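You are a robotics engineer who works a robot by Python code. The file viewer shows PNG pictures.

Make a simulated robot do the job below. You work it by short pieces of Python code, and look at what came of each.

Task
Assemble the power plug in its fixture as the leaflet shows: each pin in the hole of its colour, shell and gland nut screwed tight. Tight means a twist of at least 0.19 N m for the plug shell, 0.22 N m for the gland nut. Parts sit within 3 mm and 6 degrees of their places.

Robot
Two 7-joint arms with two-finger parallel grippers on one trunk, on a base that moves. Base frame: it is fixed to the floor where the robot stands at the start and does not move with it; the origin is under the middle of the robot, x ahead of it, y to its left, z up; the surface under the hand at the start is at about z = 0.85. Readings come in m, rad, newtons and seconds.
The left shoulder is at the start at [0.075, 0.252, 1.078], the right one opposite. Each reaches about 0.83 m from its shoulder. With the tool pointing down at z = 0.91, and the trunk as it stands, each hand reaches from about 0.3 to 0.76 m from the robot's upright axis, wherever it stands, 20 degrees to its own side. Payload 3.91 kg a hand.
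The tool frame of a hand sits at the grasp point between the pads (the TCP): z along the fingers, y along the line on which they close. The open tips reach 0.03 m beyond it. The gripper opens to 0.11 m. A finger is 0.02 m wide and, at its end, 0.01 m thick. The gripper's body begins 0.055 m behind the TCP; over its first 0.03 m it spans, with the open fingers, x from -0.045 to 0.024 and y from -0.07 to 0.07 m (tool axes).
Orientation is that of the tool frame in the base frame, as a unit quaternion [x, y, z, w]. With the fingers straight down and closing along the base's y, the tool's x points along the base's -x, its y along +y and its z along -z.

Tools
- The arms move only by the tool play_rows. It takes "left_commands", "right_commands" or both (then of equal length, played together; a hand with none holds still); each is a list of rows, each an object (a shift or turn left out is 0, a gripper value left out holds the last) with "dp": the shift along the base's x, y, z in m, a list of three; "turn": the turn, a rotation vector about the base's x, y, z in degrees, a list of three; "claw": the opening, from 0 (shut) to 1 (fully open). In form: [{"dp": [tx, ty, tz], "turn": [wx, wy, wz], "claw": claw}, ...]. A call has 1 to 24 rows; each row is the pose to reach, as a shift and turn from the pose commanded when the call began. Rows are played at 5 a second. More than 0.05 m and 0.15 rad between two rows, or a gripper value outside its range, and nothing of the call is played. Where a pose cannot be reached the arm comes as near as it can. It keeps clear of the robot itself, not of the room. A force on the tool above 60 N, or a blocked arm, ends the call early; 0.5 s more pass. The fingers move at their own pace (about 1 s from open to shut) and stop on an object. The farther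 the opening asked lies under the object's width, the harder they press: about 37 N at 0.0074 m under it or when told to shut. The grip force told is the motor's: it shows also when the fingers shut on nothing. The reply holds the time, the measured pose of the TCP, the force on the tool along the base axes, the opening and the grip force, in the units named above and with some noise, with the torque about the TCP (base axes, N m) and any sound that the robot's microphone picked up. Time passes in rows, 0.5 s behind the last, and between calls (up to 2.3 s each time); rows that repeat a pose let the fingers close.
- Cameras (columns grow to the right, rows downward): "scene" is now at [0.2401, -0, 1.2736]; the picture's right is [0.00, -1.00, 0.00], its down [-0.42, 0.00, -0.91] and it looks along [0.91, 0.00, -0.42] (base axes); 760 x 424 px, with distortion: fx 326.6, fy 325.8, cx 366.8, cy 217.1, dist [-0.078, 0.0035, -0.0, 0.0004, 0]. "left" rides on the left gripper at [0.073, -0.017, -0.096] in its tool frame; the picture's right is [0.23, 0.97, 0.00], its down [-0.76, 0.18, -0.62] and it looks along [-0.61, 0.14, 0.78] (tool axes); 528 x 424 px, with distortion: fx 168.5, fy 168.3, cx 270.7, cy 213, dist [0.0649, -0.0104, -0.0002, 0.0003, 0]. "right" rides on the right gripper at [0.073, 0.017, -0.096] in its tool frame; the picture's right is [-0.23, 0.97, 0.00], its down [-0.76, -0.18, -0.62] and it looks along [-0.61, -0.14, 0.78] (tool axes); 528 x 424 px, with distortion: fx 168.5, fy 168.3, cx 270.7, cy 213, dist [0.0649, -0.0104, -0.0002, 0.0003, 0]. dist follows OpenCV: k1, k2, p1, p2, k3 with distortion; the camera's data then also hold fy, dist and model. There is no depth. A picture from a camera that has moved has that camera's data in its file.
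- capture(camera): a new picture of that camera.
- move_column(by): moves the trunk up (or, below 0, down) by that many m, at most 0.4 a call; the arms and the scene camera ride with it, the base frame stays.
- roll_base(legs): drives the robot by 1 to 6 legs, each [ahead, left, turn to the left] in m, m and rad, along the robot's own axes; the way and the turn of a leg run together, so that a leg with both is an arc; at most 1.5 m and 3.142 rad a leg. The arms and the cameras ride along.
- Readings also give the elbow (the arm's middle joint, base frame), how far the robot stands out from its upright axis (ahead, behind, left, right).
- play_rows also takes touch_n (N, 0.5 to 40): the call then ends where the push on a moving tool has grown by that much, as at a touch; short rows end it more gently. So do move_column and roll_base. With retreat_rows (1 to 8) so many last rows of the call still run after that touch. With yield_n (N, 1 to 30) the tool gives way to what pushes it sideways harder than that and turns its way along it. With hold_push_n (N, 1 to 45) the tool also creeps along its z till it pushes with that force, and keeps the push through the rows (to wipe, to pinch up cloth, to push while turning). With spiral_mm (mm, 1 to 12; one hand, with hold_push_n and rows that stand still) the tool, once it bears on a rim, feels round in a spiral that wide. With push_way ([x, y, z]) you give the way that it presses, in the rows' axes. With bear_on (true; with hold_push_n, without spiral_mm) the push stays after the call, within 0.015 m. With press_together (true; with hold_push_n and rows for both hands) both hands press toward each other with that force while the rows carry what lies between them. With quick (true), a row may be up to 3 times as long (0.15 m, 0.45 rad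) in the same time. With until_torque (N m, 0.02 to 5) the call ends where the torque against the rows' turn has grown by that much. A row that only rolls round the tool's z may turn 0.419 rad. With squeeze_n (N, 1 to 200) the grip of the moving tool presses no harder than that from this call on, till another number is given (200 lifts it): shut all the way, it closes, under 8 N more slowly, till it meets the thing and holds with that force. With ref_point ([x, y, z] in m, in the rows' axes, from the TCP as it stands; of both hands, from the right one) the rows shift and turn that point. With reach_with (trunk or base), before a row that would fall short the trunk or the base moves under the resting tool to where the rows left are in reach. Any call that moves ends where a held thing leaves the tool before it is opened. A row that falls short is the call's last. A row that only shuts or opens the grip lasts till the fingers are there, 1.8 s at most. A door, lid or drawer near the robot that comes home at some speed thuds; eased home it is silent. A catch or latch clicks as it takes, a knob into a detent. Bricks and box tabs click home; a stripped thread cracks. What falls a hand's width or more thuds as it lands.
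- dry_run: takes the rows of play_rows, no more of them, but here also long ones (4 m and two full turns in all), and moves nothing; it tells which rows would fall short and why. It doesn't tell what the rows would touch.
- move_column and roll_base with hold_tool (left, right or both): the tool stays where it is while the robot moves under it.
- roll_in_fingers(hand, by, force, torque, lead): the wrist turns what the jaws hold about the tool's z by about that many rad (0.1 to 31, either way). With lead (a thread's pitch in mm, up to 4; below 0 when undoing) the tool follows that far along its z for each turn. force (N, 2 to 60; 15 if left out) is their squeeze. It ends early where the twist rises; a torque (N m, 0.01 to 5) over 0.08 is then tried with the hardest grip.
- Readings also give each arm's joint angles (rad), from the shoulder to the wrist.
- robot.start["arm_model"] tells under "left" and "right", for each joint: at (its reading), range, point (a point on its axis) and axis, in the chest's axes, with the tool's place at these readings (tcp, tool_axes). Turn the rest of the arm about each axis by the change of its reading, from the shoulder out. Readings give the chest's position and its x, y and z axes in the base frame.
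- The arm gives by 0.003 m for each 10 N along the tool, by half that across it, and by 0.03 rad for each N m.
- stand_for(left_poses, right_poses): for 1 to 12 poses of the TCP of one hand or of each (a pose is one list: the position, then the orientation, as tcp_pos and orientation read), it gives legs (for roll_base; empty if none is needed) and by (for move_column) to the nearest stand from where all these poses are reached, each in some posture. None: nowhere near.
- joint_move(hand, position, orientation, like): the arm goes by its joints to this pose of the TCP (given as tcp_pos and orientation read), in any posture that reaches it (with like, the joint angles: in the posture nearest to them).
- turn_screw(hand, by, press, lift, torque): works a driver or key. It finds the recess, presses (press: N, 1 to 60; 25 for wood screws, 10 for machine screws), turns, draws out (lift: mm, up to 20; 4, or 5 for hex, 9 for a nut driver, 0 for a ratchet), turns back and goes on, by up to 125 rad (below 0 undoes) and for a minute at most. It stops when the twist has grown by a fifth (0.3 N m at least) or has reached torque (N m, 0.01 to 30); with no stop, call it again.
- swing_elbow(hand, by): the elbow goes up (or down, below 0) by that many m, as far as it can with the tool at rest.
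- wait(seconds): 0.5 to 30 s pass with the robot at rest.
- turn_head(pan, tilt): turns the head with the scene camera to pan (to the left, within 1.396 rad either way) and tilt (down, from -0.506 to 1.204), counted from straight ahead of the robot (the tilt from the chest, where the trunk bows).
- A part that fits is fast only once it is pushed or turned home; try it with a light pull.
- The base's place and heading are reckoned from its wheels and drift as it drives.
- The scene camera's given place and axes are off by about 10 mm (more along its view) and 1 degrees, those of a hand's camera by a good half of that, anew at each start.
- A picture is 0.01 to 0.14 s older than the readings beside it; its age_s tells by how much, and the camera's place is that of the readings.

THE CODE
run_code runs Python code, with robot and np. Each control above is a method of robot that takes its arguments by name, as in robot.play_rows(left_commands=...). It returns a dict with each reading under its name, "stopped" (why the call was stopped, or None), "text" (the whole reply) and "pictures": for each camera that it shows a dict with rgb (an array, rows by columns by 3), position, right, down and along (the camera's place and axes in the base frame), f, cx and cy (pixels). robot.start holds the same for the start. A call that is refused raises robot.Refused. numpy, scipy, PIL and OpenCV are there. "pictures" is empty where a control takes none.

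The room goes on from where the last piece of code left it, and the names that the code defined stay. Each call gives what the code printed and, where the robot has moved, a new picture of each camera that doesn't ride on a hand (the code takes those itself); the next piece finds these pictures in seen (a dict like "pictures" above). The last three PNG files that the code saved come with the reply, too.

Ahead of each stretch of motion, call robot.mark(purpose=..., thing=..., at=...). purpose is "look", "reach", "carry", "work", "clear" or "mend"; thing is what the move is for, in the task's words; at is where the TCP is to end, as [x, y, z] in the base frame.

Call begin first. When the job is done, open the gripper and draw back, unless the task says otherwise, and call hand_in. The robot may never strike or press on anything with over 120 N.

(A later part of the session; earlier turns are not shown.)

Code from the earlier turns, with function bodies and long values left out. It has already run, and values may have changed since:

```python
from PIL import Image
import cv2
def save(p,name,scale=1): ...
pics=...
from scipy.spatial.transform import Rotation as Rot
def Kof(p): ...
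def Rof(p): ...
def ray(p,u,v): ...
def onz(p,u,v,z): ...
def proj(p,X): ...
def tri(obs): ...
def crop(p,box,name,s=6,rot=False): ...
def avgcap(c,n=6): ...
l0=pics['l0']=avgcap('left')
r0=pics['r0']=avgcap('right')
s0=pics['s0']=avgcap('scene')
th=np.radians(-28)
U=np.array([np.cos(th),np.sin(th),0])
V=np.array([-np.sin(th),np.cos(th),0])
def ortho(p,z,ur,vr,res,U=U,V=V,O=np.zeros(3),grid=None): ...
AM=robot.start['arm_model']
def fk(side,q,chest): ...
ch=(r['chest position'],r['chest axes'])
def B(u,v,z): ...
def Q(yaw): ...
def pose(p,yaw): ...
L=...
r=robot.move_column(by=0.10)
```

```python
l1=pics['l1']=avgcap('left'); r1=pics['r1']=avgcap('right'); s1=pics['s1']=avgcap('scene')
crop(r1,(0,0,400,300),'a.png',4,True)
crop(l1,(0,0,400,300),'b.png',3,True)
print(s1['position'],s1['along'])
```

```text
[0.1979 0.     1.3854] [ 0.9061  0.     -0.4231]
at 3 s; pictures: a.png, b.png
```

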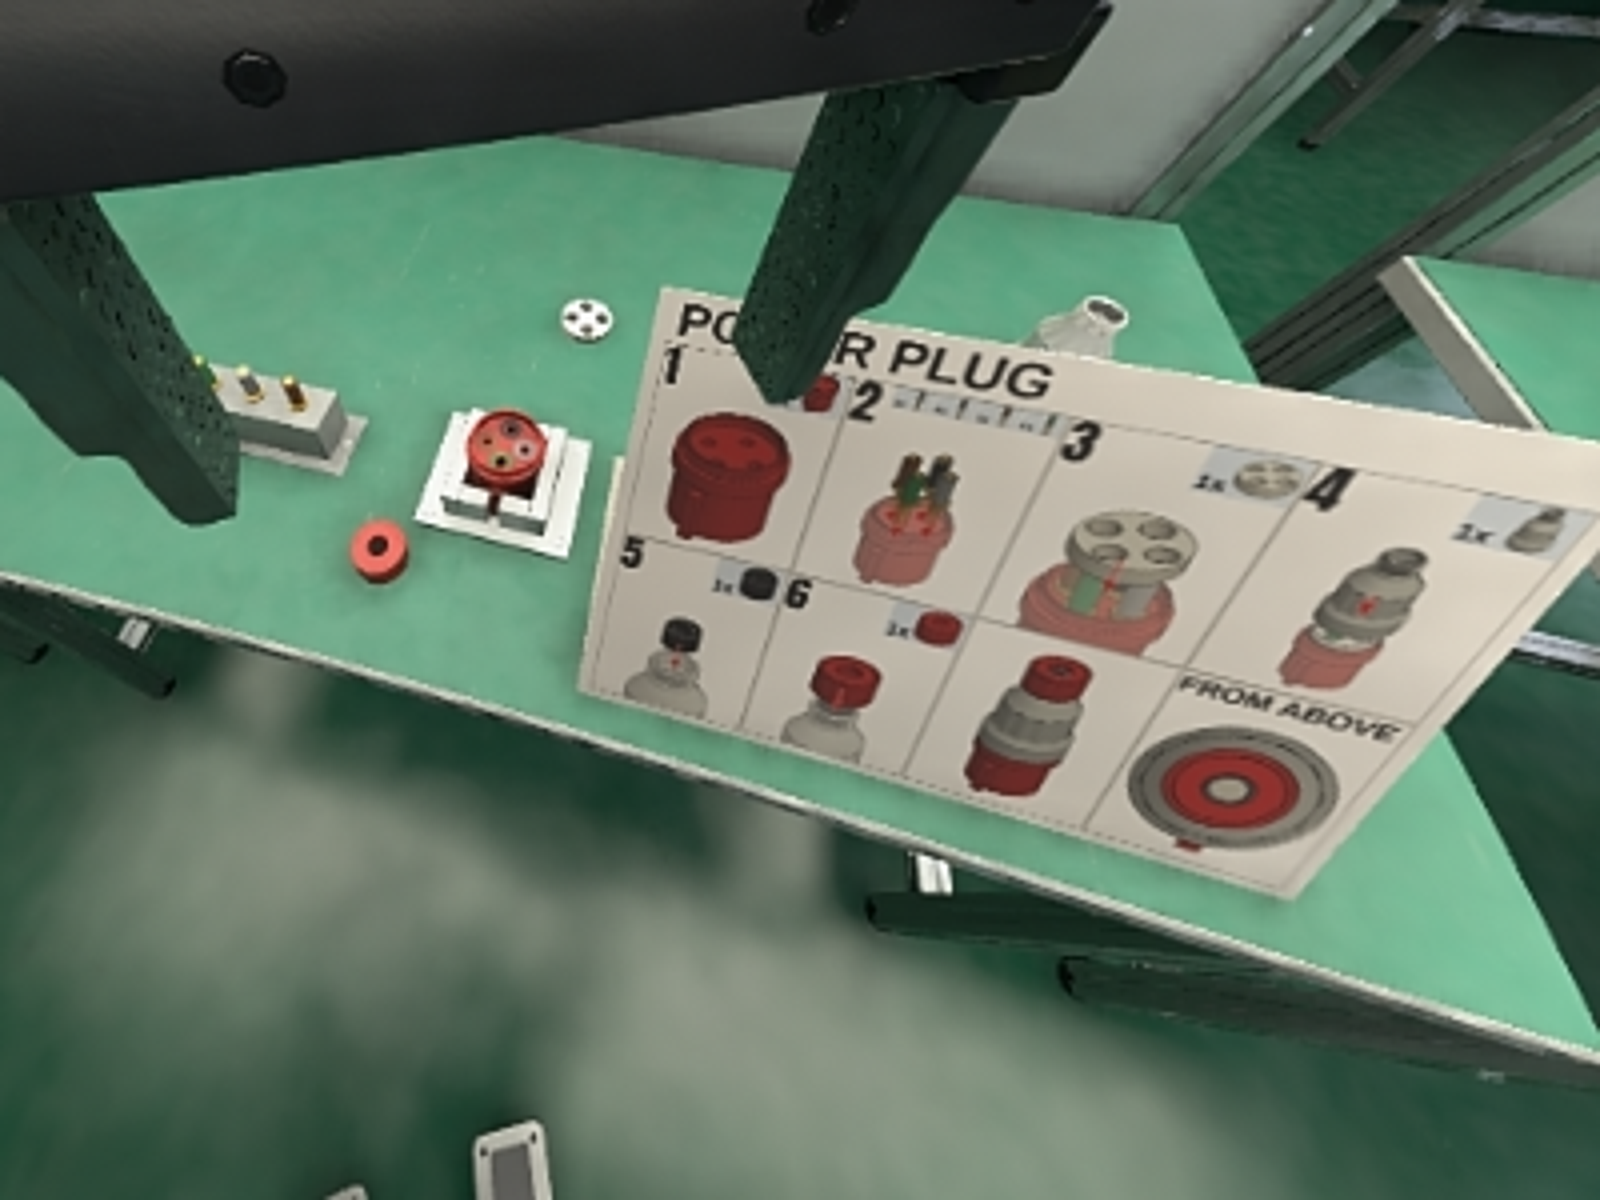

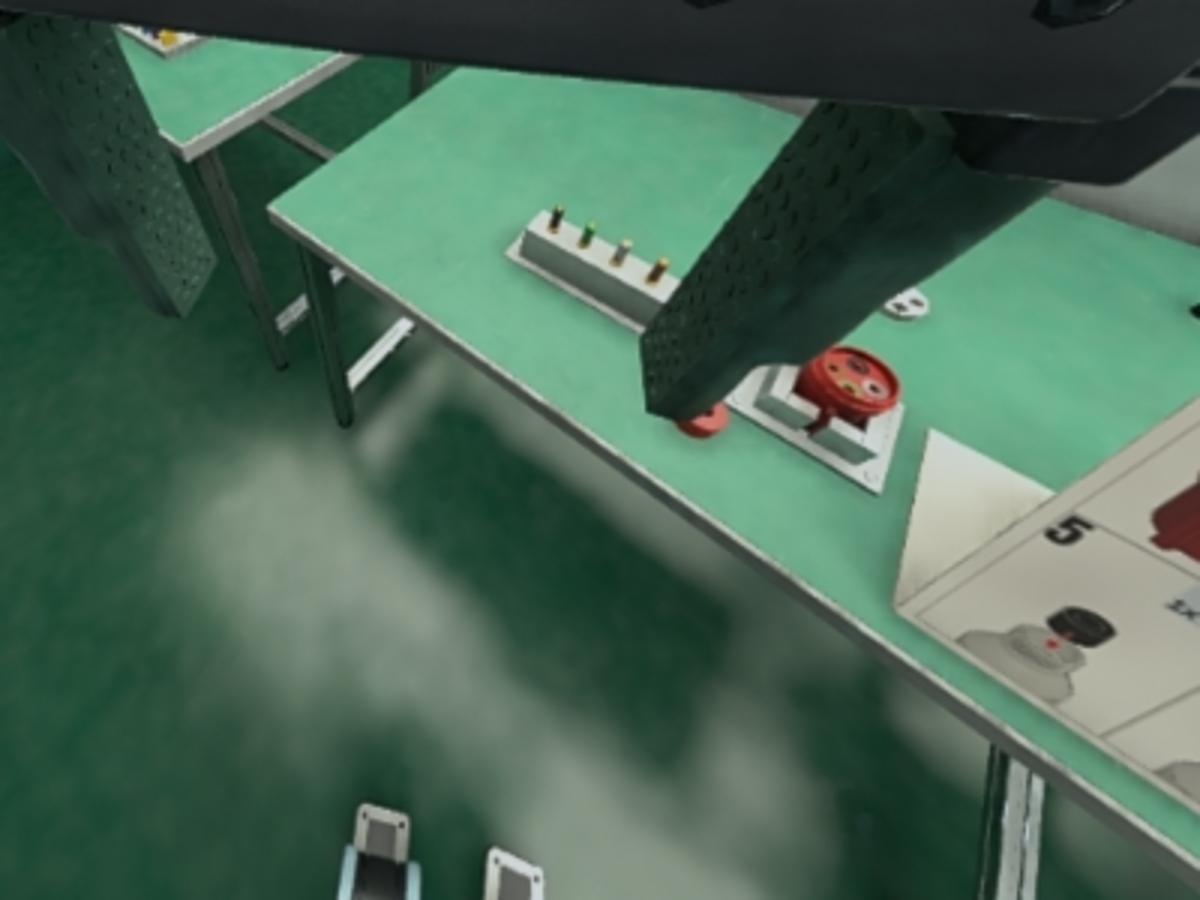

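```python
def uv(X): return np.array([X@U,X@V,X[2]])
print('shell top',uv(onz(r1,400-1105/4-.5,300-312/4-.5,0.94)))
print('seal',uv(onz(l1,0,300-311/3,0.86)), 'disc by l1',uv(onz(l1,400-905/3,300-300/3,0.86)))
print('leaf TL',[uv(tri([(r0,449/2,532/2),(r1,400-662/4-.5,300-288/4-.5)])[0])], uv(tri([(s0,1335/2,466/2),(s1,607,295)])[0]))
print('body',uv(tri([(r0,547/2,411/2),(r1,400-506/4-.5,300-443/4-.5)])[0]), uv(tri([(s0,420+683/6,270+457/6),(s1,504.5,376)])[0]))
print('fix corner',uv(tri([(s0,420+296/6,270+714/6),(s1,453,409)])[0]))
print('wheel',onz(l1,400-385/3,300-805/3,0.1),onz(l1,400-385/3,300-805/3,0.2))
```

```text
shell top [ 0.8679 -0.3883  0.94  ]
seal [ 1.0319 -0.2257  0.86  ] disc by l1 [0.8425 0.0099 0.86  ]
leaf TL [array([ 0.6328, -0.016 ,  1.1113])] [ 0.5941 -0.0282  1.1298]
body [0.6382 0.0778 0.8888] [0.5805 0.0626 0.9473]
fix corner [0.5615 0.1277 0.8466]
wheel [0.1051 0.0945 0.1   ] [0.1175 0.097  0.2   ]
at 3 s; pictures: none, as the robot has not moved
```

```python
def leg_to(cur,tgt):
    dx,dy=tgt[0]-cur[0],tgt[1]-cur[1]; h=cur[2]; t=tgt[2]-h
    d=np.array([np.cos(h)*dx+np.sin(h)*dy,-np.sin(h)*dx+np.cos(h)*dy])
    if abs(t)>1e-4:
        Vm=np.array([[np.sin(t),-(1-np.cos(t))],[1-np.cos(t),np.sin(t)]])/t; d=np.linalg.solve(Vm,d)
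    return [float(d[0]),float(d[1]),float(t)]
A=B(0.23,-0.07,0); leg=leg_to(r['robot x, y, heading'],[A[0],A[1],th]); print(leg)
robot.mark(purpose='reach',thing='pins and fixture on the bench',at=[float(x) for x in B(0.23+0.338,-0.07+0.143,1.285)])
r=robot.roll_base(legs=[leg]); print(r['text'])
l2=pics['l2']=avgcap('left'); r2=pics['r2']=avgcap('right'); s2=pics['s2']=avgcap('scene')
crop(r2,(0,0,528,300),'a.png',3,True)
crop(l2,(0,0,528,300),'b.png',3,True)
```

```text
[0.20673686255314314, -0.12738595064844063, -0.4876921905584123]
clock: 5.2
left_tcp_pos: [0.5323, -0.2027, 1.2871]
left_orientation: [0.242, 0.97, 0.001, -0.001]
left_ft_force: [0.0, -0.2, 0.5]
left_wrist_torque: [-0.01, -0.05, 0.01]
left_gripper_width: 0.1102
left_finger_force: 0.1
left_joint angles: [2.442, 0.581, -1.176, 1.883, 2.227, -2.012, 1.539]
left_elbow: [0.631, 0.0481, 1.3298]
right_tcp_pos: [0.4239, -0.5198, 1.294]
right_orientation: [0.242, 0.97, -0.002, -0.001]
right_ft_force: [-0.3, 0.9, 0.3]
right_wrist_torque: [0.02, -0.01, 0.01]
right_gripper_width: 0.1099
right_finger_force: 0.0
right_joint angles: [2.529, 0.681, -1.361, 1.747, -0.977, 2.012, -1.887]
right_elbow: [0.2099, -0.6896, 1.3361]
trunk travel left (down, up): [-0.441, 0.074]
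robot x, y, heading: [0.1734, -0.171, -0.49]
stands out: [0.435, 0.28, 0.484, 0.51]
chest position: [0.1981, -0.1874, 1.1885]
chest axes: [[0.819, -0.435, -0.3742], [0.4689, 0.8833, -0.0004], [0.3307, -0.1751, 0.9274]]
head pan, tilt: [0.0, 0.436]
at 5 s; pictures: scene, a.png, b.png
```

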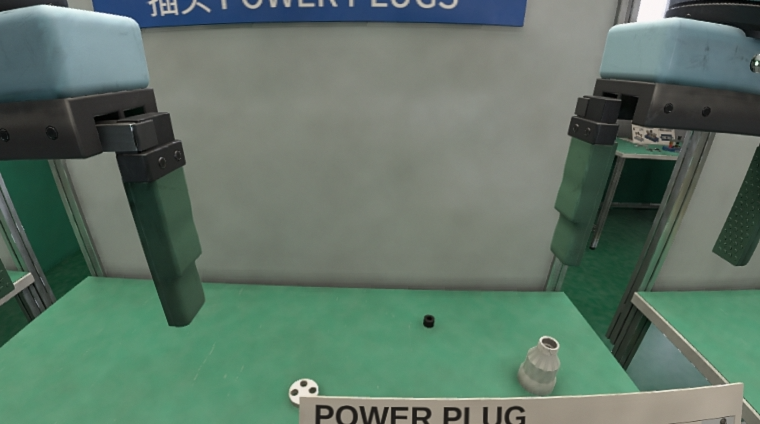

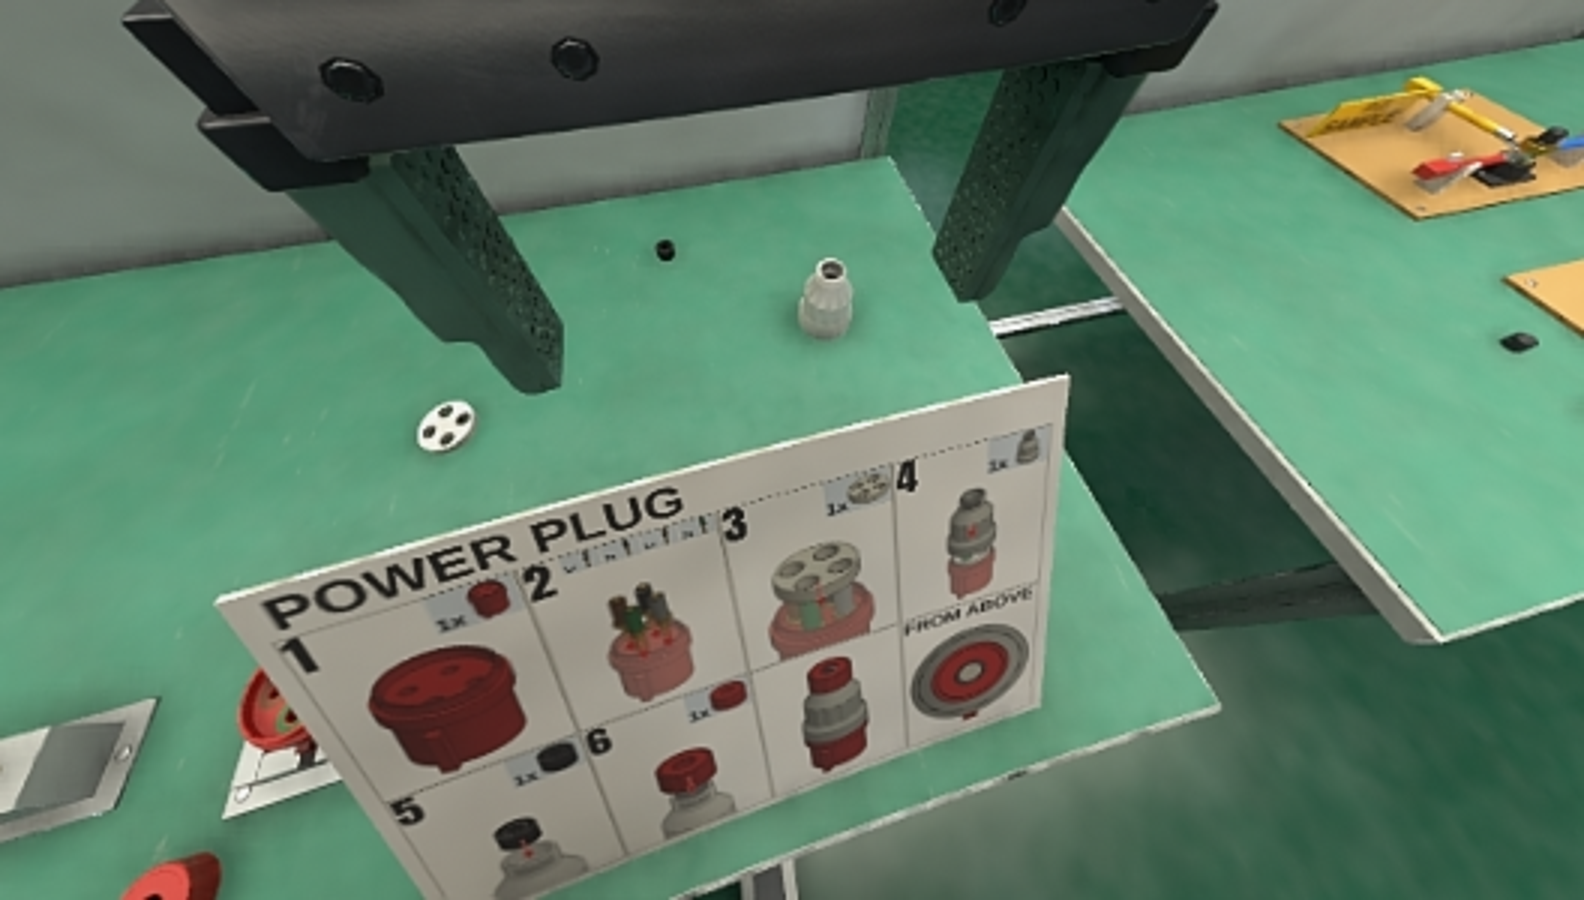

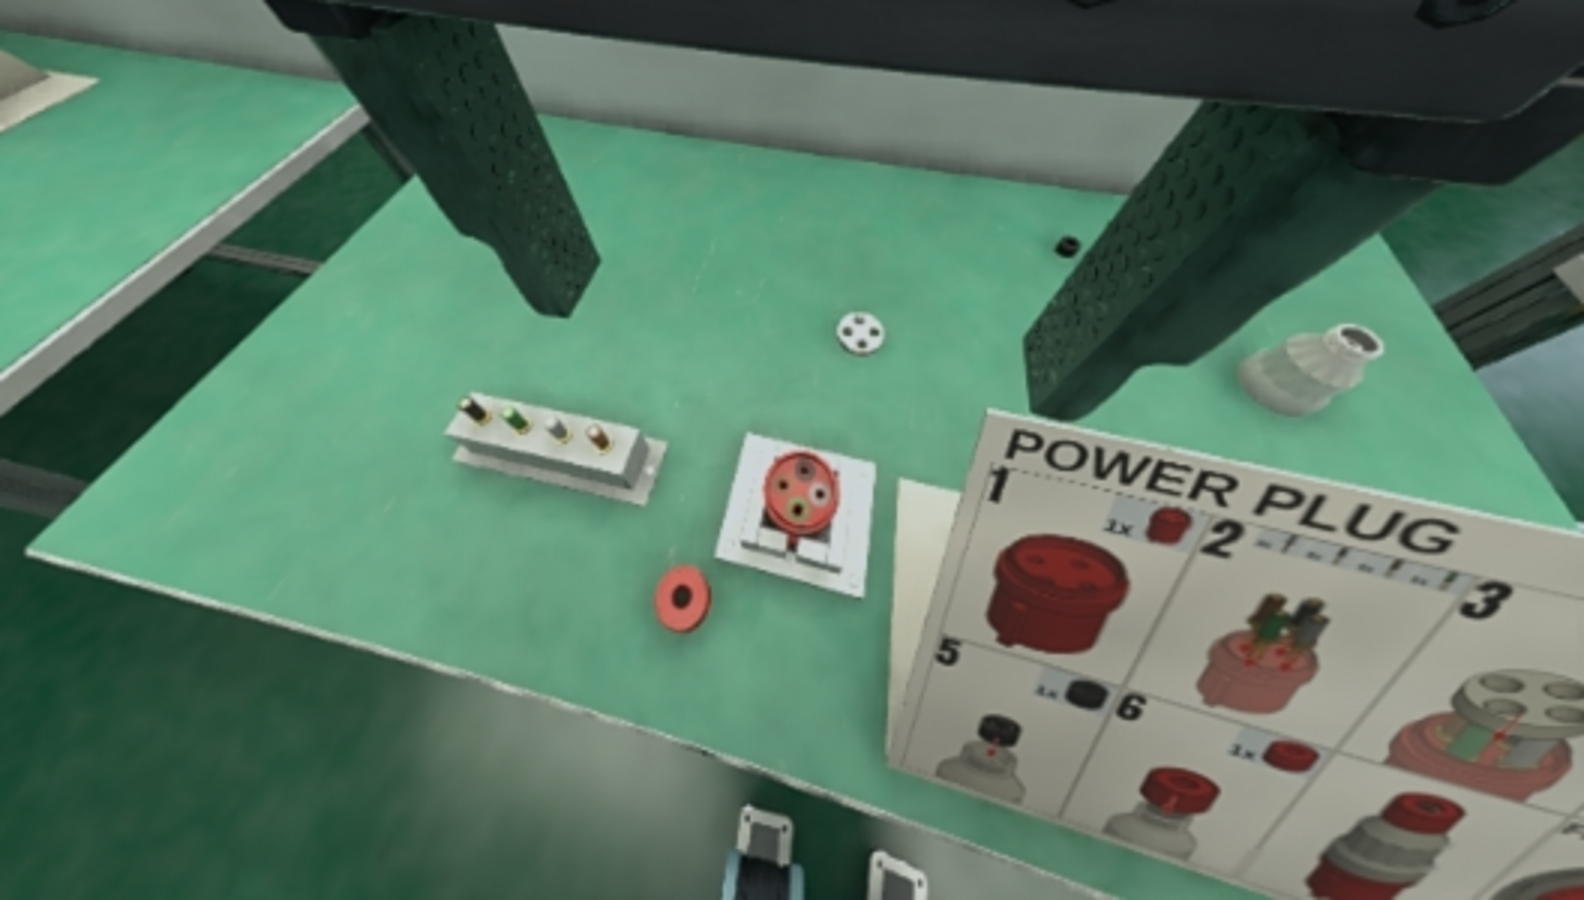

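```python
print(robot.capture(camera='left').keys())
def tool(r,s): return np.array(r[s+'_tcp_pos'],float),Rot.from_quat(r[s+'_orientation']).as_matrix()
for p,rr,s in ((l0,robot.start,'left'),(l2,r,'left'),(r0,robot.start,'right'),(r2,r,'right')):
    t,R=tool(rr,s); print(R.T@(p['position']-t), (R.T@Rof(p)).T.ravel())
print(repr(r['left_tcp_pos']),repr(r['left_orientation']),[float(x) for x in robot.capture(camera='left')['pictures']['left']['position']])
def f3(x,y): return 528-x/3-.5,300-y/3-.5
def f4(x,y): return 400-x/4-.5,300-y/4-.5
for n,a,b,c in [('disc',(860,331),(445,425),(587,318)),('seal',(1067,245),(666,249),None),('shelltop',(1358,340),(831,269),(1105,312)),('leafTL',(987,409),(216,597),(662,288)),('fixFL',(716,557),(222,819),(415,520)),('rackBR',(667,441),(160,698),(369,418))]:
    o=[(l2,*f3(*a)),(r2,*f3(*b))]+([(r1,*f4(*c))] if c else [])
    X,e=tri(o); print(n,uv(X),e)
crop(l2,(220,80,390,200),'a.png',8,True)
```

```text
dict_keys(['stopped', 'text', 'taken', 'pictures'])
[ 0.0742 -0.0164 -0.0961] [ 0.2276  0.9738  0.0005 -0.7616  0.1783 -0.623  -0.6068  0.1414  0.7822]
[ 0.0724 -0.0158 -0.0952] [ 0.2291  0.9734  0.0035 -0.7604  0.1813 -0.6236 -0.6076  0.1402  0.7817]
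[ 0.0715  0.0165 -0.0951] [-0.2266  0.974   0.0001 -0.7626 -0.1773 -0.622  -0.6058 -0.1411  0.783 ]
[ 0.0739  0.0166 -0.0948] [-0.227   0.9739 -0.0024 -0.7622 -0.1791 -0.622  -0.6062 -0.1394  0.783 ]
[0.5323, -0.2027, 1.2871] [0.242, 0.97, 0.001, -0.001] [0.4611, -0.1829, 1.3825]
disc [0.8054 0.0297 0.8774] [array([2.1, 0.4]), array([ 0.5, -0.7]), array([-2.2, -0. ])]
seal [ 0.974  -0.2081  0.8958] [array([ 0. , -0.4]), array([0.1, 0.4])]
shelltop [ 0.8337 -0.3723  0.9774] [array([5.7, 0.1]), array([ 0.8, -0.9]), array([-5.4,  0.9])]
leafTL [ 0.6234 -0.0243  1.1234] [array([4.9, 1.9]), array([ 2. , -3.2]), array([-3.9,  0.2])]
fixFL [0.5604 0.1235 0.8736] [array([1.8, 2.4]), array([ 1.6, -3.5]), array([-2.1, -0.5])]
rackBR [0.6446 0.2015 0.8631] [array([1.2, 1.2]), array([ 1.2, -1.2]), array([-1.5, -0.7])]
at 5 s; pictures: a.png
```

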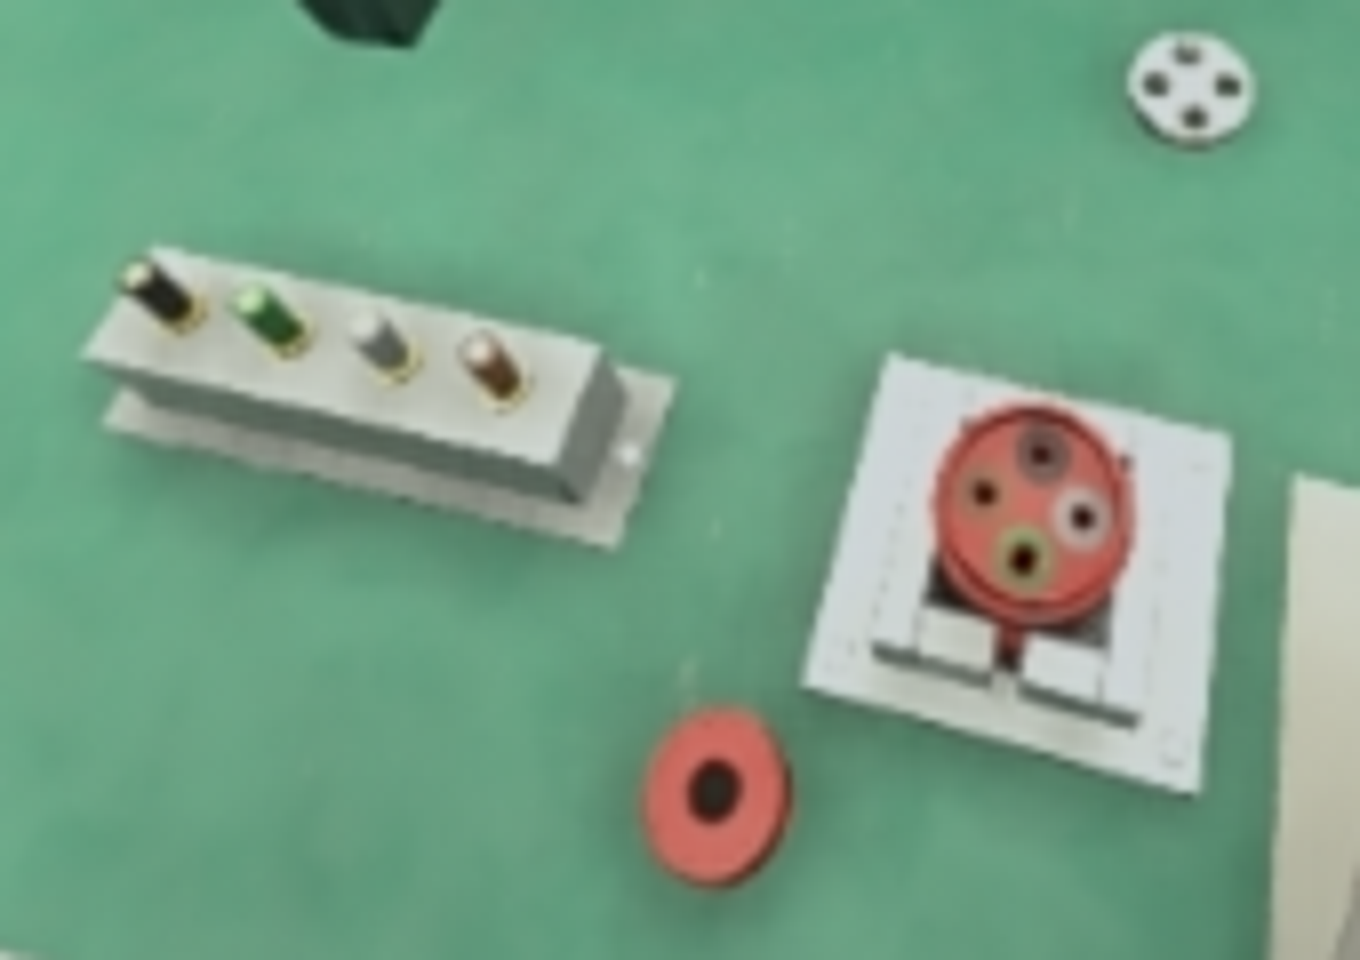

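```python
from scipy.spatial.transform import Slerp
from scipy.interpolate import CubicSpline, PchipInterpolator
RB=np.stack([U,V,[0,0,1]],1)   # bench axes -> base
def Ry(yaw,pitch=0): return RB@Rot.from_euler('z',yaw,degrees=True).as_matrix()@Rot.from_euler('y',-pitch,degrees=True).as_matrix()@np.diag([-1.,1,-1])
last=r
def st(s='left',rr=None):
    rr=rr or last; t,R=tool(rr,s); e=Rot.from_matrix(RB.T@R@np.diag([-1.,1,-1])).as_euler('ZYX',degrees=True)
    print('t=%.1f'%rr['clock'],s,'uvz',uv(t),'ypr',e.round(2),'F',(RB.T@rr[s+'_ft_force']).round(1),'T',(RB.T@rr[s+'_wrist_torque']).round(2),'w',rr[s+'_gripper_width'],'g',rr[s+'_finger_force'],'stop',rr['stopped'])
    print('   q',rr[s+'_joint angles'],'elbow',uv(np.array(rr[s+'_elbow'])).round(3),'chest',uv(np.array(rr['chest position'])).round(4),{k:v for k,v in rr.items() if k not in robot.start})
def rows_for(s,wps,speed=0.2,wspeed=35,start=None,ease=True):
    # wps: list of (uvz, R or None, claw or None); smooth path through them
    t0,R0=start or tool(last,s)
    P=[t0]+[B(*w[0]) for w in wps]; Rs=[R0]; C=[last[s+'_gripper_width']/0.11]; useC=any(w[2] is not None for w in wps)
    for w in wps:
        Rs.append(Rs[-1] if w[1] is None else w[1]); C.append(C[-1] if w[2] is None else w[2])
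    d=[max(np.linalg.norm(P[i+1]-P[i])/speed,np.degrees(Rot.from_matrix(Rs[i+1]@Rs[i].T).magnitude())/wspeed,0.05) for i in range(len(wps))]
    T=np.r_[0,np.cumsum(d)]; sp=PchipInterpolator(T,np.array(P)); sl=Slerp(T,Rot.from_matrix(np.array(Rs)))
    n=max(1,int(np.ceil(T[-1]/0.2)))
    while True:
        x=np.arange(1,n+1)/n
        if ease and n>3:
            w=np.ones(n); w[0]=w[-1]=0.5; x=np.cumsum(w)/w.sum()
        ts=np.clip(x*T[-1],0,T[-1]); ps=sp(ts); rs=sl(ts)
        allp=np.vstack([t0,ps]); allr=Rot.concatenate([Rot.from_matrix(R0),rs])
        if np.linalg.norm(np.diff(allp,axis=0),axis=1).max()<min(0.049,speed*0.25) and (allr[1:]*allr[:-1].inv()).magnitude().max()<0.147: break
        n+=1
    rows=[]
    for i in range(n):
        row={'dp':[float(x) for x in ps[i]-t0],'turn':[float(x) for x in (rs[i]*Rot.from_matrix(R0).inv()).as_rotvec(degrees=True)]}
        if useC: row['claw']=float(np.clip(np.interp(ts[i],T,C),0,1))
        rows.append(row)
    return rows
def play(s,rows,**k):
    global last
    last=robot.play_rows(**{s+'_commands':rows},**k); st(s); return last
def go(s,wps,speed=0.2,wspeed=40,**k): return play(s,rows_for(s,wps,speed,wspeed),**k)
def mark(purpose,thing,p): robot.mark(purpose=purpose,thing=thing,at=[float(x) for x in B(*p)])
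def snap(name,c='left',n=6):
    p=avgcap(c,n); p['r']={k:v for k,v in last.items() if k not in('pictures','text')}; p['cam']=c; pics[name]=p
    if c!='scene':
        t,R=tool(last,c); print(name,'cam in tool',R.T@(p['position']-t))
    return p
l2['r']=r; l2['cam']='left'; r2['r']=r; r2['cam']='right'
mark('reach','brown pin',(0.63,0.26,0.95))
go('left',[((0.61,0.125,1.04),Ry(-15),0.75)])
p=snap('l3'); crop(p,(0,0,528,300),'a.png',3,True)
```

```text
t=7.4 left uvz [0.6118 0.1248 1.0396] ypr [-15.07   0.21  -0.08] F [-0.1 -0.   0.8] T [-0.02 -0.    0.  ] w 0.0821 g 0.0 stop None
   q [2.115, 0.878, -1.59, 2.217, 1.719, -1.592, 1.073] elbow [0.512 0.42  1.216] chest [ 0.2628 -0.0726  1.1874] {"left joints allow a turn about the tool's z of": [4.014, -1.92]}
l3 cam in tool [ 0.0723 -0.0175 -0.0948]
at 7 s; pictures: scene, a.png
```

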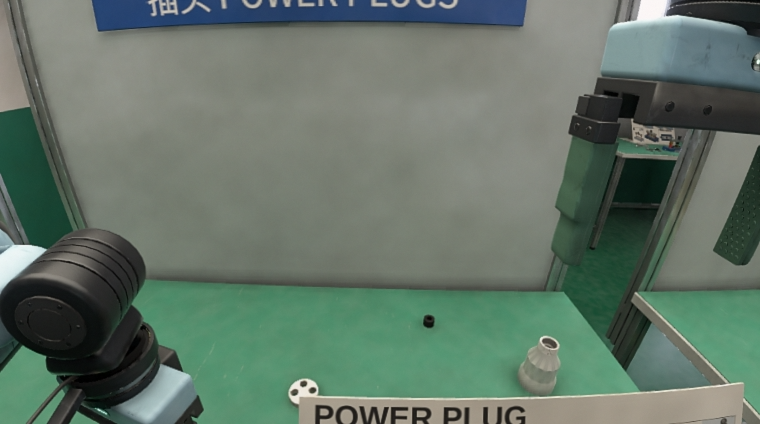

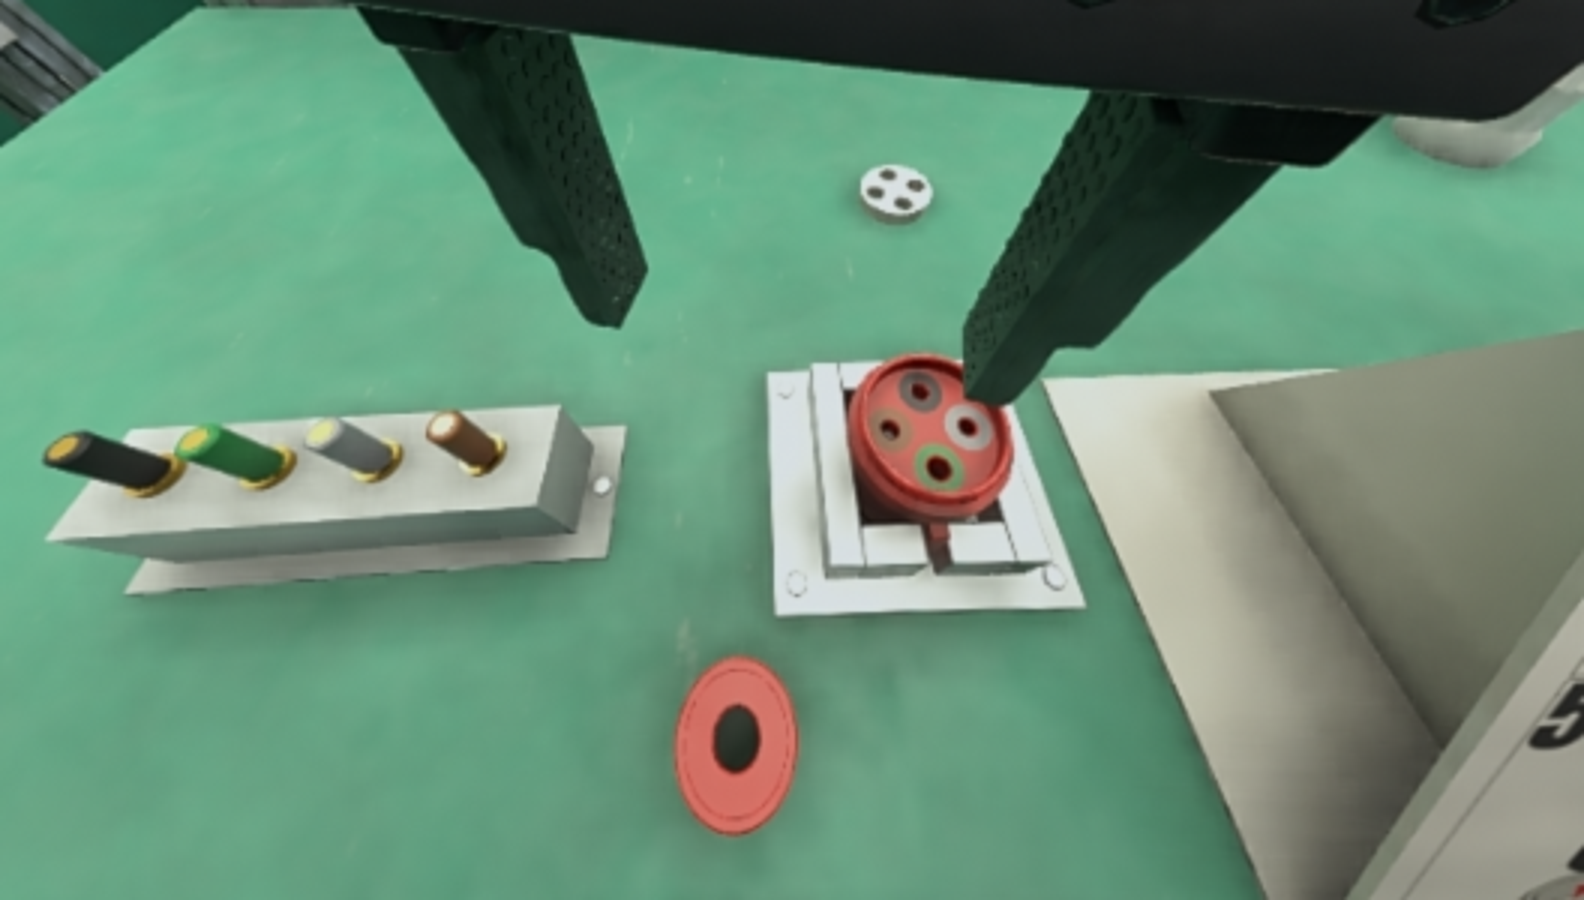

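```python
l3=pics['l3']
def f8(x,y): return 390-x/8-.5,200-y/8-.5
F2=dict(hK=(1041,454),hB=(984,493),hGy=(1081,517),hGn=(1023,559),pB=(481,347),pGy=(367,325),pGn=(252,301),pK=(138,277),nut=(714,790),fFL=(803,685),fFR=(1199,795),fBL=(889,352),rFL=(103,427),rFR=(617,549),rBR=(678,378),tFL=(80,355),tBR=(603,344),tFR=(557,462),disc=(1191,86))
F3=dict(hK=(920,391),hB=(890,429),hGy=(967,427),hGn=(939,468),pB=(445,427),pGy=(323,434),pGn=(196,440),pK=(66,449),nut=(736,738),fFL=(777,615),fFR=(1085,606),fBL=(768,373),rFL=(125,594),rFR=(607,557),rBR=(626,427),tFL=(47,540),tBR=(559,406),tFR=(537,506),disc=(896,189))
for k in F2:
    X,e=tri([(l2,*f8(*F2[k])),(l3,*f3(*F3[k]))]); print(k,uv(X),e)
```

```text
hK [0.6303 0.0561 0.9187] [array([0. , 0.3]), array([-0.2, -0.4])]
hB [0.6153 0.0718 0.9149] [array([0. , 0.2]), array([-0.1, -0.3])]
hGy [0.6143 0.0401 0.9188] [array([0. , 0.1]), array([-0.1, -0.1])]
hGn [0.5984 0.0557 0.9175] [array([-0.,  0.]), array([-0. , -0.1])]
pB [0.6064 0.231  0.9651] [array([ 0.7, -0.6]), array([-1.8,  1.9])]
pGy [0.6046 0.2658 0.9687] [array([ 0.5, -0.5]), array([-1.3,  1.6])]
pGn [0.6052 0.3048 0.9664] [array([ 0.3, -0.3]), array([-0.8,  1. ])]
pK [0.606  0.3461 0.9622] [array([ 0.2, -0.3]), array([-0.7,  0.8])]
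nut [0.5223 0.1378 0.8763] [array([ 0.9, -0.5]), array([-1.6,  2. ])]
fFL [0.5588 0.1222 0.8437] [array([ 0.3, -0.5]), array([-0.3,  1.1])]
fFR [ 0.5578 -0.0112  0.8614] [array([ 0.1, -0.4]), array([0.1, 0.7])]
fBL [0.6755 0.1226 0.8465] [array([0.2, 0.3]), array([-0.4, -0.4])]
rFL [0.5768 0.3785 0.8845] [array([ 0.1, -0.1]), array([-0.2,  0.4])]
rFR [0.5625 0.1667 0.9772] [array([1.1, 0.4]), array([-3.2, -0. ])]
rBR [0.6486 0.2043 0.8396] [array([0.8, 0.2]), array([-1.6, -0. ])]
tFL [0.588  0.372  0.9275] [array([ 0.1, -0.2]), array([-0.4,  0.6])]
tBR [0.6257 0.2078 0.9316] [array([ 1.2, -0.3]), array([-2.6,  1.2])]
tFR [0.5768 0.1885 0.9816] [array([ 0.6, -0.8]), array([-1.4,  2.6])]
disc [0.8106 0.022  0.8688] [array([0.3, 0.4]), array([-0.5, -0.4])]
at 7 s; pictures: none, as the robot has not moved
```

```python
go('left',[((0.613,0.19,1.03),Ry(-55),0.5)])
p=snap('l4'); crop(p,(0,0,528,300),'a.png',3,True)
go('left',[((0.613,0.243,1.01),Ry(-90),0.3)])
p=snap('l5'); crop(p,(0,0,528,300),'b.png',3,True)
```

```text
t=8.9 left uvz [0.6125 0.1908 1.0306] ypr [-54.62  -0.31  -0.18] F [-0.  -0.4 -0.3] T [-0.03 -0.01  0.02] w 0.0549 g 0.1 stop None
   q [2.073, 1.086, -1.576, 2.239, 1.679, -1.607, 0.201] elbow [0.462 0.46  1.205] chest [ 0.2625 -0.0729  1.1895] {"left joints allow a turn about the tool's z of": [3.142, -2.793]}
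l4 cam in tool [ 0.0739 -0.0189 -0.0945]
t=10.7 left uvz [0.6149 0.2413 1.0098] ypr [-90.41   0.2    0.12] F [ 0.  -0.2 -1. ] T [-0.01  0.03  0.02] w 0.032 g 0.0 stop None
   q [2.039, 1.225, -1.602, 2.222, 1.618, -1.592, -0.581] elbow [0.421 0.483 1.191] chest [ 0.2626 -0.0723  1.1893] {"left joints allow a turn about the tool's z of": [2.269, -3.491]}
l5 cam in tool [ 0.0732 -0.0187 -0.0954]
at 11 s; pictures: scene, a.png, b.png
```

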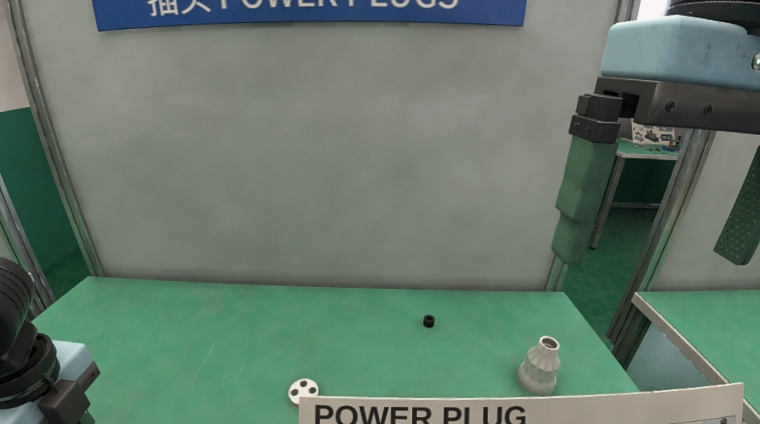

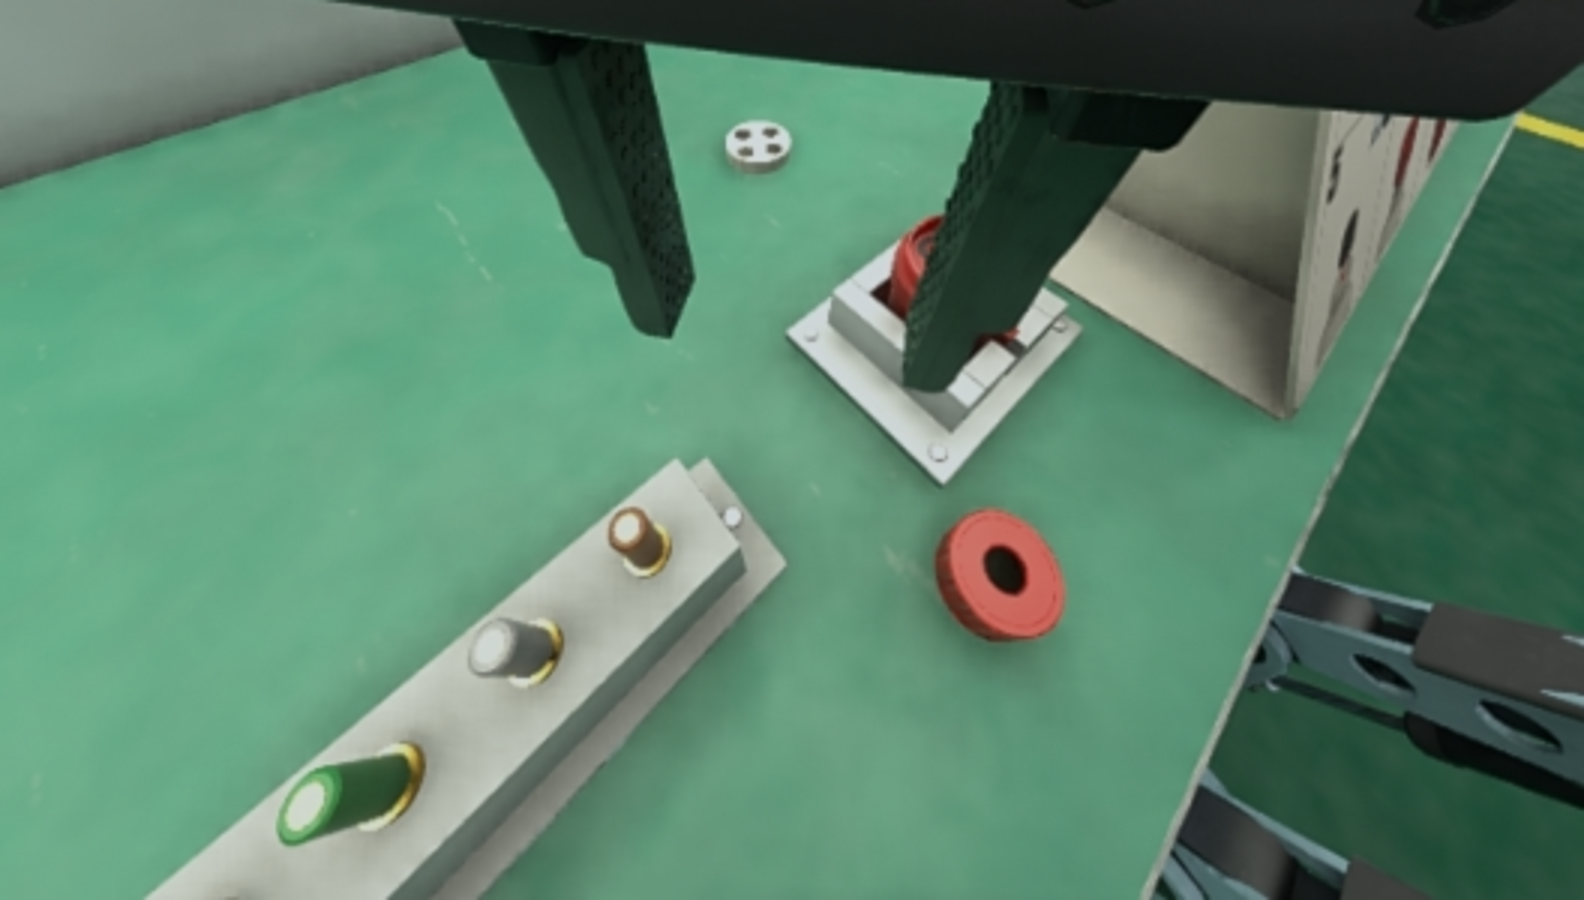

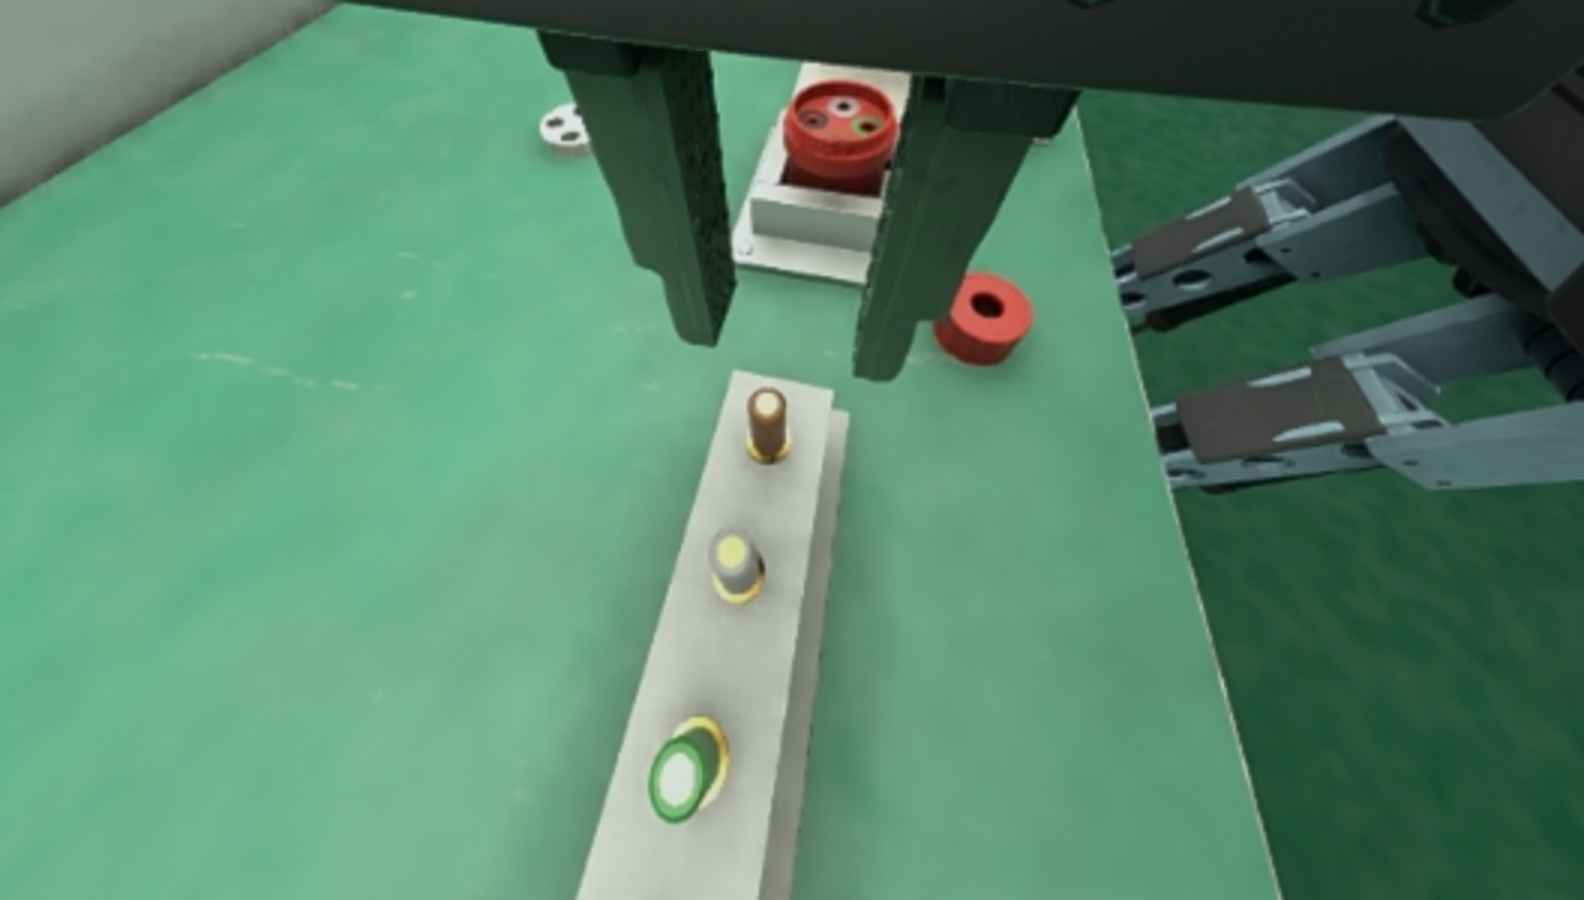

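```python
from scipy.optimize import least_squares
F3.update(sFL=(796,582),sFR=(1054,576),sBL=(785,390),rS=(602,485)); F2.update(rS=(629,454))
F4=dict(pB=(627,528),pGy=(492,650),pGn=(307,806),nut=(1005,570),fFL=(943,484),fFR=(1082,328),fBL=(786,332),rFR=(787,565),rBR=(707,458),tBR=(677,459),tFR=(739,546),disc=(758,142),sFL=(938,453),sBL=(811,335),sFR=(1060,325),rS=(732,517))
F5=dict(pB=(767,404),pGy=(732,551),pGn=(676,779),nut=(987,305),tBR=(734,370),tFR=(833,391),rFR=(849,412),hGy=(843,106),hK=(813,120),hGn=(867,126),sBL=(745,248))
OBS={'l2':{k:f8(*v) for k,v in F2.items()},'l3':{k:f3(*v) for k,v in F3.items()},'l4':{k:f3(*v) for k,v in F4.items()},'l5':{k:f3(*v) for k,v in F5.items()}}
FING=[(0.1102,1,1,(569,318)),(0.1102,1,-1,(600,263)),(0.1102,-1,1,(1031,411)),(0.1102,-1,-1,(1023,345)),
(0.0821,1,1,(620,328)),(0.0821,1,-1,(647,268)),(0.0821,-1,1,(967,397)),(0.0821,-1,-1,(963,331)),
(0.0549,1,1,(670,338)),(0.0549,1,-1,(694,277)),(0.0549,-1,1,(903,386)),(0.0549,-1,-1,(906,320)),
(0.032,1,1,(715,347)),(0.032,1,-1,(737,286)),(0.032,-1,1,(853,376))]
def orth(M): u,s,vt=np.linalg.svd(M); return u@vt
CN={'left':(np.array([0.073,-0.017,-0.096]),orth(np.array([[0.227,0.974,0],[-0.762,0.178,-0.6225],[-0.606,0.141,0.7825]]).T)),
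    'right':(np.array([0.073,0.017,-0.096]),orth(np.array([[-0.227,0.974,0],[-0.762,-0.178,-0.6225],[-0.606,-0.141,0.7825]]).T))}
def toolpose(p,mode):
    s=p['cam']
    if mode=='tcp': return tool(p['r'],s)
    R=Rof(p)@CN[s][1].T; return p['position']-R@CN[s][0],R
def mkcam(p,t,R,he):
    c0,R0=CN[p['cam']]; Rc=R@R0@Rot.from_rotvec(he[3:6]).as_matrix(); q=dict(p)
    q['position']=t+R@(c0+he[:3]); q['right'],q['down'],q['along']=Rc.T
    if len(he)>6: q['f']=p['f']*(1+he[6]); q['fy']=p['fy']*(1+he[6]); q['cx']=p['cx']+he[7]; q['cy']=p['cy']+he[8]
    return q
def BA(mode,usef=True,intr=False,verbose=True):
    names=sorted({k for o in OBS.values() for k in o if sum(k in oo for oo in OBS.values())>1})
    X0=[tri([(pics[n],*o[k]) for n,o in OBS.items() if k in o])[0] for k in names]
    nh=9 if intr else 6
    def res(x):
        he=x[:nh]; fg=x[nh:nh+3]; X=dict(zip(names,x[nh+3:].reshape(-1,3))); e=[]
        for n,o in OBS.items():
            c=mkcam(pics[n],*toolpose(pics[n],mode),he); ks=[k for k in o if k in X]
            e.append((proj(c,[X[k] for k in ks])-[o[k] for k in ks]).ravel())
        c=mkcam(l2,np.zeros(3),np.eye(3),he)
        ef=(proj(c,[[sx*(0.01+fg[0]),sy*(w/2+fg[1]),0.03+fg[2]] for w,sy,sx,_ in FING])-[f3(*f[3]) for f in FING]).ravel()
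        return np.concatenate(e+[ef*(1 if usef else 0.01),fg*(100 if usef else 0.1),he[:3]*50])
    s=least_squares(res,np.r_[np.zeros(nh+3),np.ravel(X0)],x_scale='jac')
    print(mode,usef,'rms',np.sqrt(np.mean(s.fun**2)).round(3),'he',s.x[:nh],'fg',s.x[nh:nh+3])
    X=dict(zip(names,s.x[nh+3:].reshape(-1,3)))
    if verbose:
        for k in names: print('  ',k,uv(X[k]))
    return s.x[:nh],X
for m in ('tcp','cam'):
    for uf in (False,True):
        for it in (False,True): BA(m,uf,it,uf and not it)
```

```text
tcp False rms 0.345 he [-0.0117  0.0015  0.0203 -0.0118  0.0292 -0.0308] fg [-0.0016 -0.001  -0.0025]
tcp False rms 0.343 he [-0.0122  0.0008  0.0205 -0.0075  0.0323 -0.0386  0.0009 -0.0091 -0.8942] fg [-0.0017 -0.0012 -0.0031]
tcp True rms 0.471 he [-0.0082  0.0053  0.0212 -0.0109  0.0102  0.0084] fg [-0.001   0.0002  0.003 ]
   disc [0.8134 0.0338 0.8594]
   fBL [0.6758 0.1309 0.853 ]
   fFL [0.5672 0.1306 0.8509]
   fFR [0.5673 0.0031 0.853 ]
   hB [0.6197 0.083  0.9143]
   hGn [0.6053 0.0671 0.9124]
   hGy [0.6204 0.0522 0.9129]
   hK [0.6358 0.0673 0.9125]
   nut [0.5331 0.1462 0.8717]
   pB [0.6207 0.2458 0.9365]
   pGn [0.6206 0.3242 0.9387]
   pGy [0.6202 0.2853 0.9373]
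   pK [0.6207 0.3671 0.9343]
   rBR [0.6504 0.2068 0.8492]
   rFL [0.5914 0.4065 0.8479]
   rFR [0.5915 0.2063 0.8505]
   rS [0.6217 0.2139 0.8502]
   sBL [0.6638 0.122  0.8562]
   sFL [0.5776 0.1217 0.8531]
   sFR [0.5769 0.0128 0.8559]
   tBR [0.6399 0.2214 0.9036]
   tFL [0.6022 0.396  0.8969]
   tFR [0.6013 0.2213 0.9018]
tcp True rms 0.452 he [-0.0082  0.0053  0.0197 -0.0219  0.0073  0.0082 -0.004  -0.6016  2.1059] fg [-0.001   0.0004  0.002 ]
cam False rms 0.517 he [-0.0129  0.0093  0.0333 -0.0066  0.0116 -0.0023] fg [-0.0017 -0.0028  0.008 ]
cam False rms 0.43 he [-0.0155  0.0123  0.0328 -0.0246  0.005  -0.0036  0.0535 -1.9182  7.4823] fg [-0.0025 -0.0054  0.0072]
cam True rms 0.613 he [-0.0082  0.0049  0.0217 -0.0057  0.0149  0.0057] fg [-0.0009  0.0006  0.005 ]
   disc [0.8112 0.0352 0.8575]
   fBL [0.6736 0.1312 0.8515]
   fFL [0.5655 0.1304 0.8495]
   fFR [0.5664 0.0035 0.8521]
   hB [0.6181 0.0835 0.9158]
   hGn [0.6053 0.0666 0.9092]
   hGy [0.6205 0.0518 0.9098]
   hK [0.6358 0.0671 0.9095]
   nut [0.5316 0.1456 0.8686]
   pB [0.6193 0.246  0.933 ]
   pGn [0.6189 0.3256 0.9342]
   pGy [0.6186 0.286  0.9335]
   pK [0.6194 0.3686 0.9312]
   rBR [0.6482 0.2069 0.8471]
   rFL [0.5893 0.4082 0.8443]
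   rFR [0.5899 0.2064 0.8464]
   rS [0.6195 0.2138 0.8479]
   sBL [0.6634 0.1217 0.8519]
   sFL [0.576  0.1214 0.8514]
   sFR [0.5758 0.0133 0.8552]
   tBR [0.6388 0.2217 0.8999]
   tFL [0.6005 0.3977 0.8935]
   tFR [0.5998 0.2214 0.8983]
cam True rms 0.604 he [-0.0079  0.0046  0.0197 -0.013   0.0225  0.0085  0.0099  1.1605  2.1457] fg [-0.001   0.0005  0.0044]
at 11 s; pictures: none, as the robot has not moved
```

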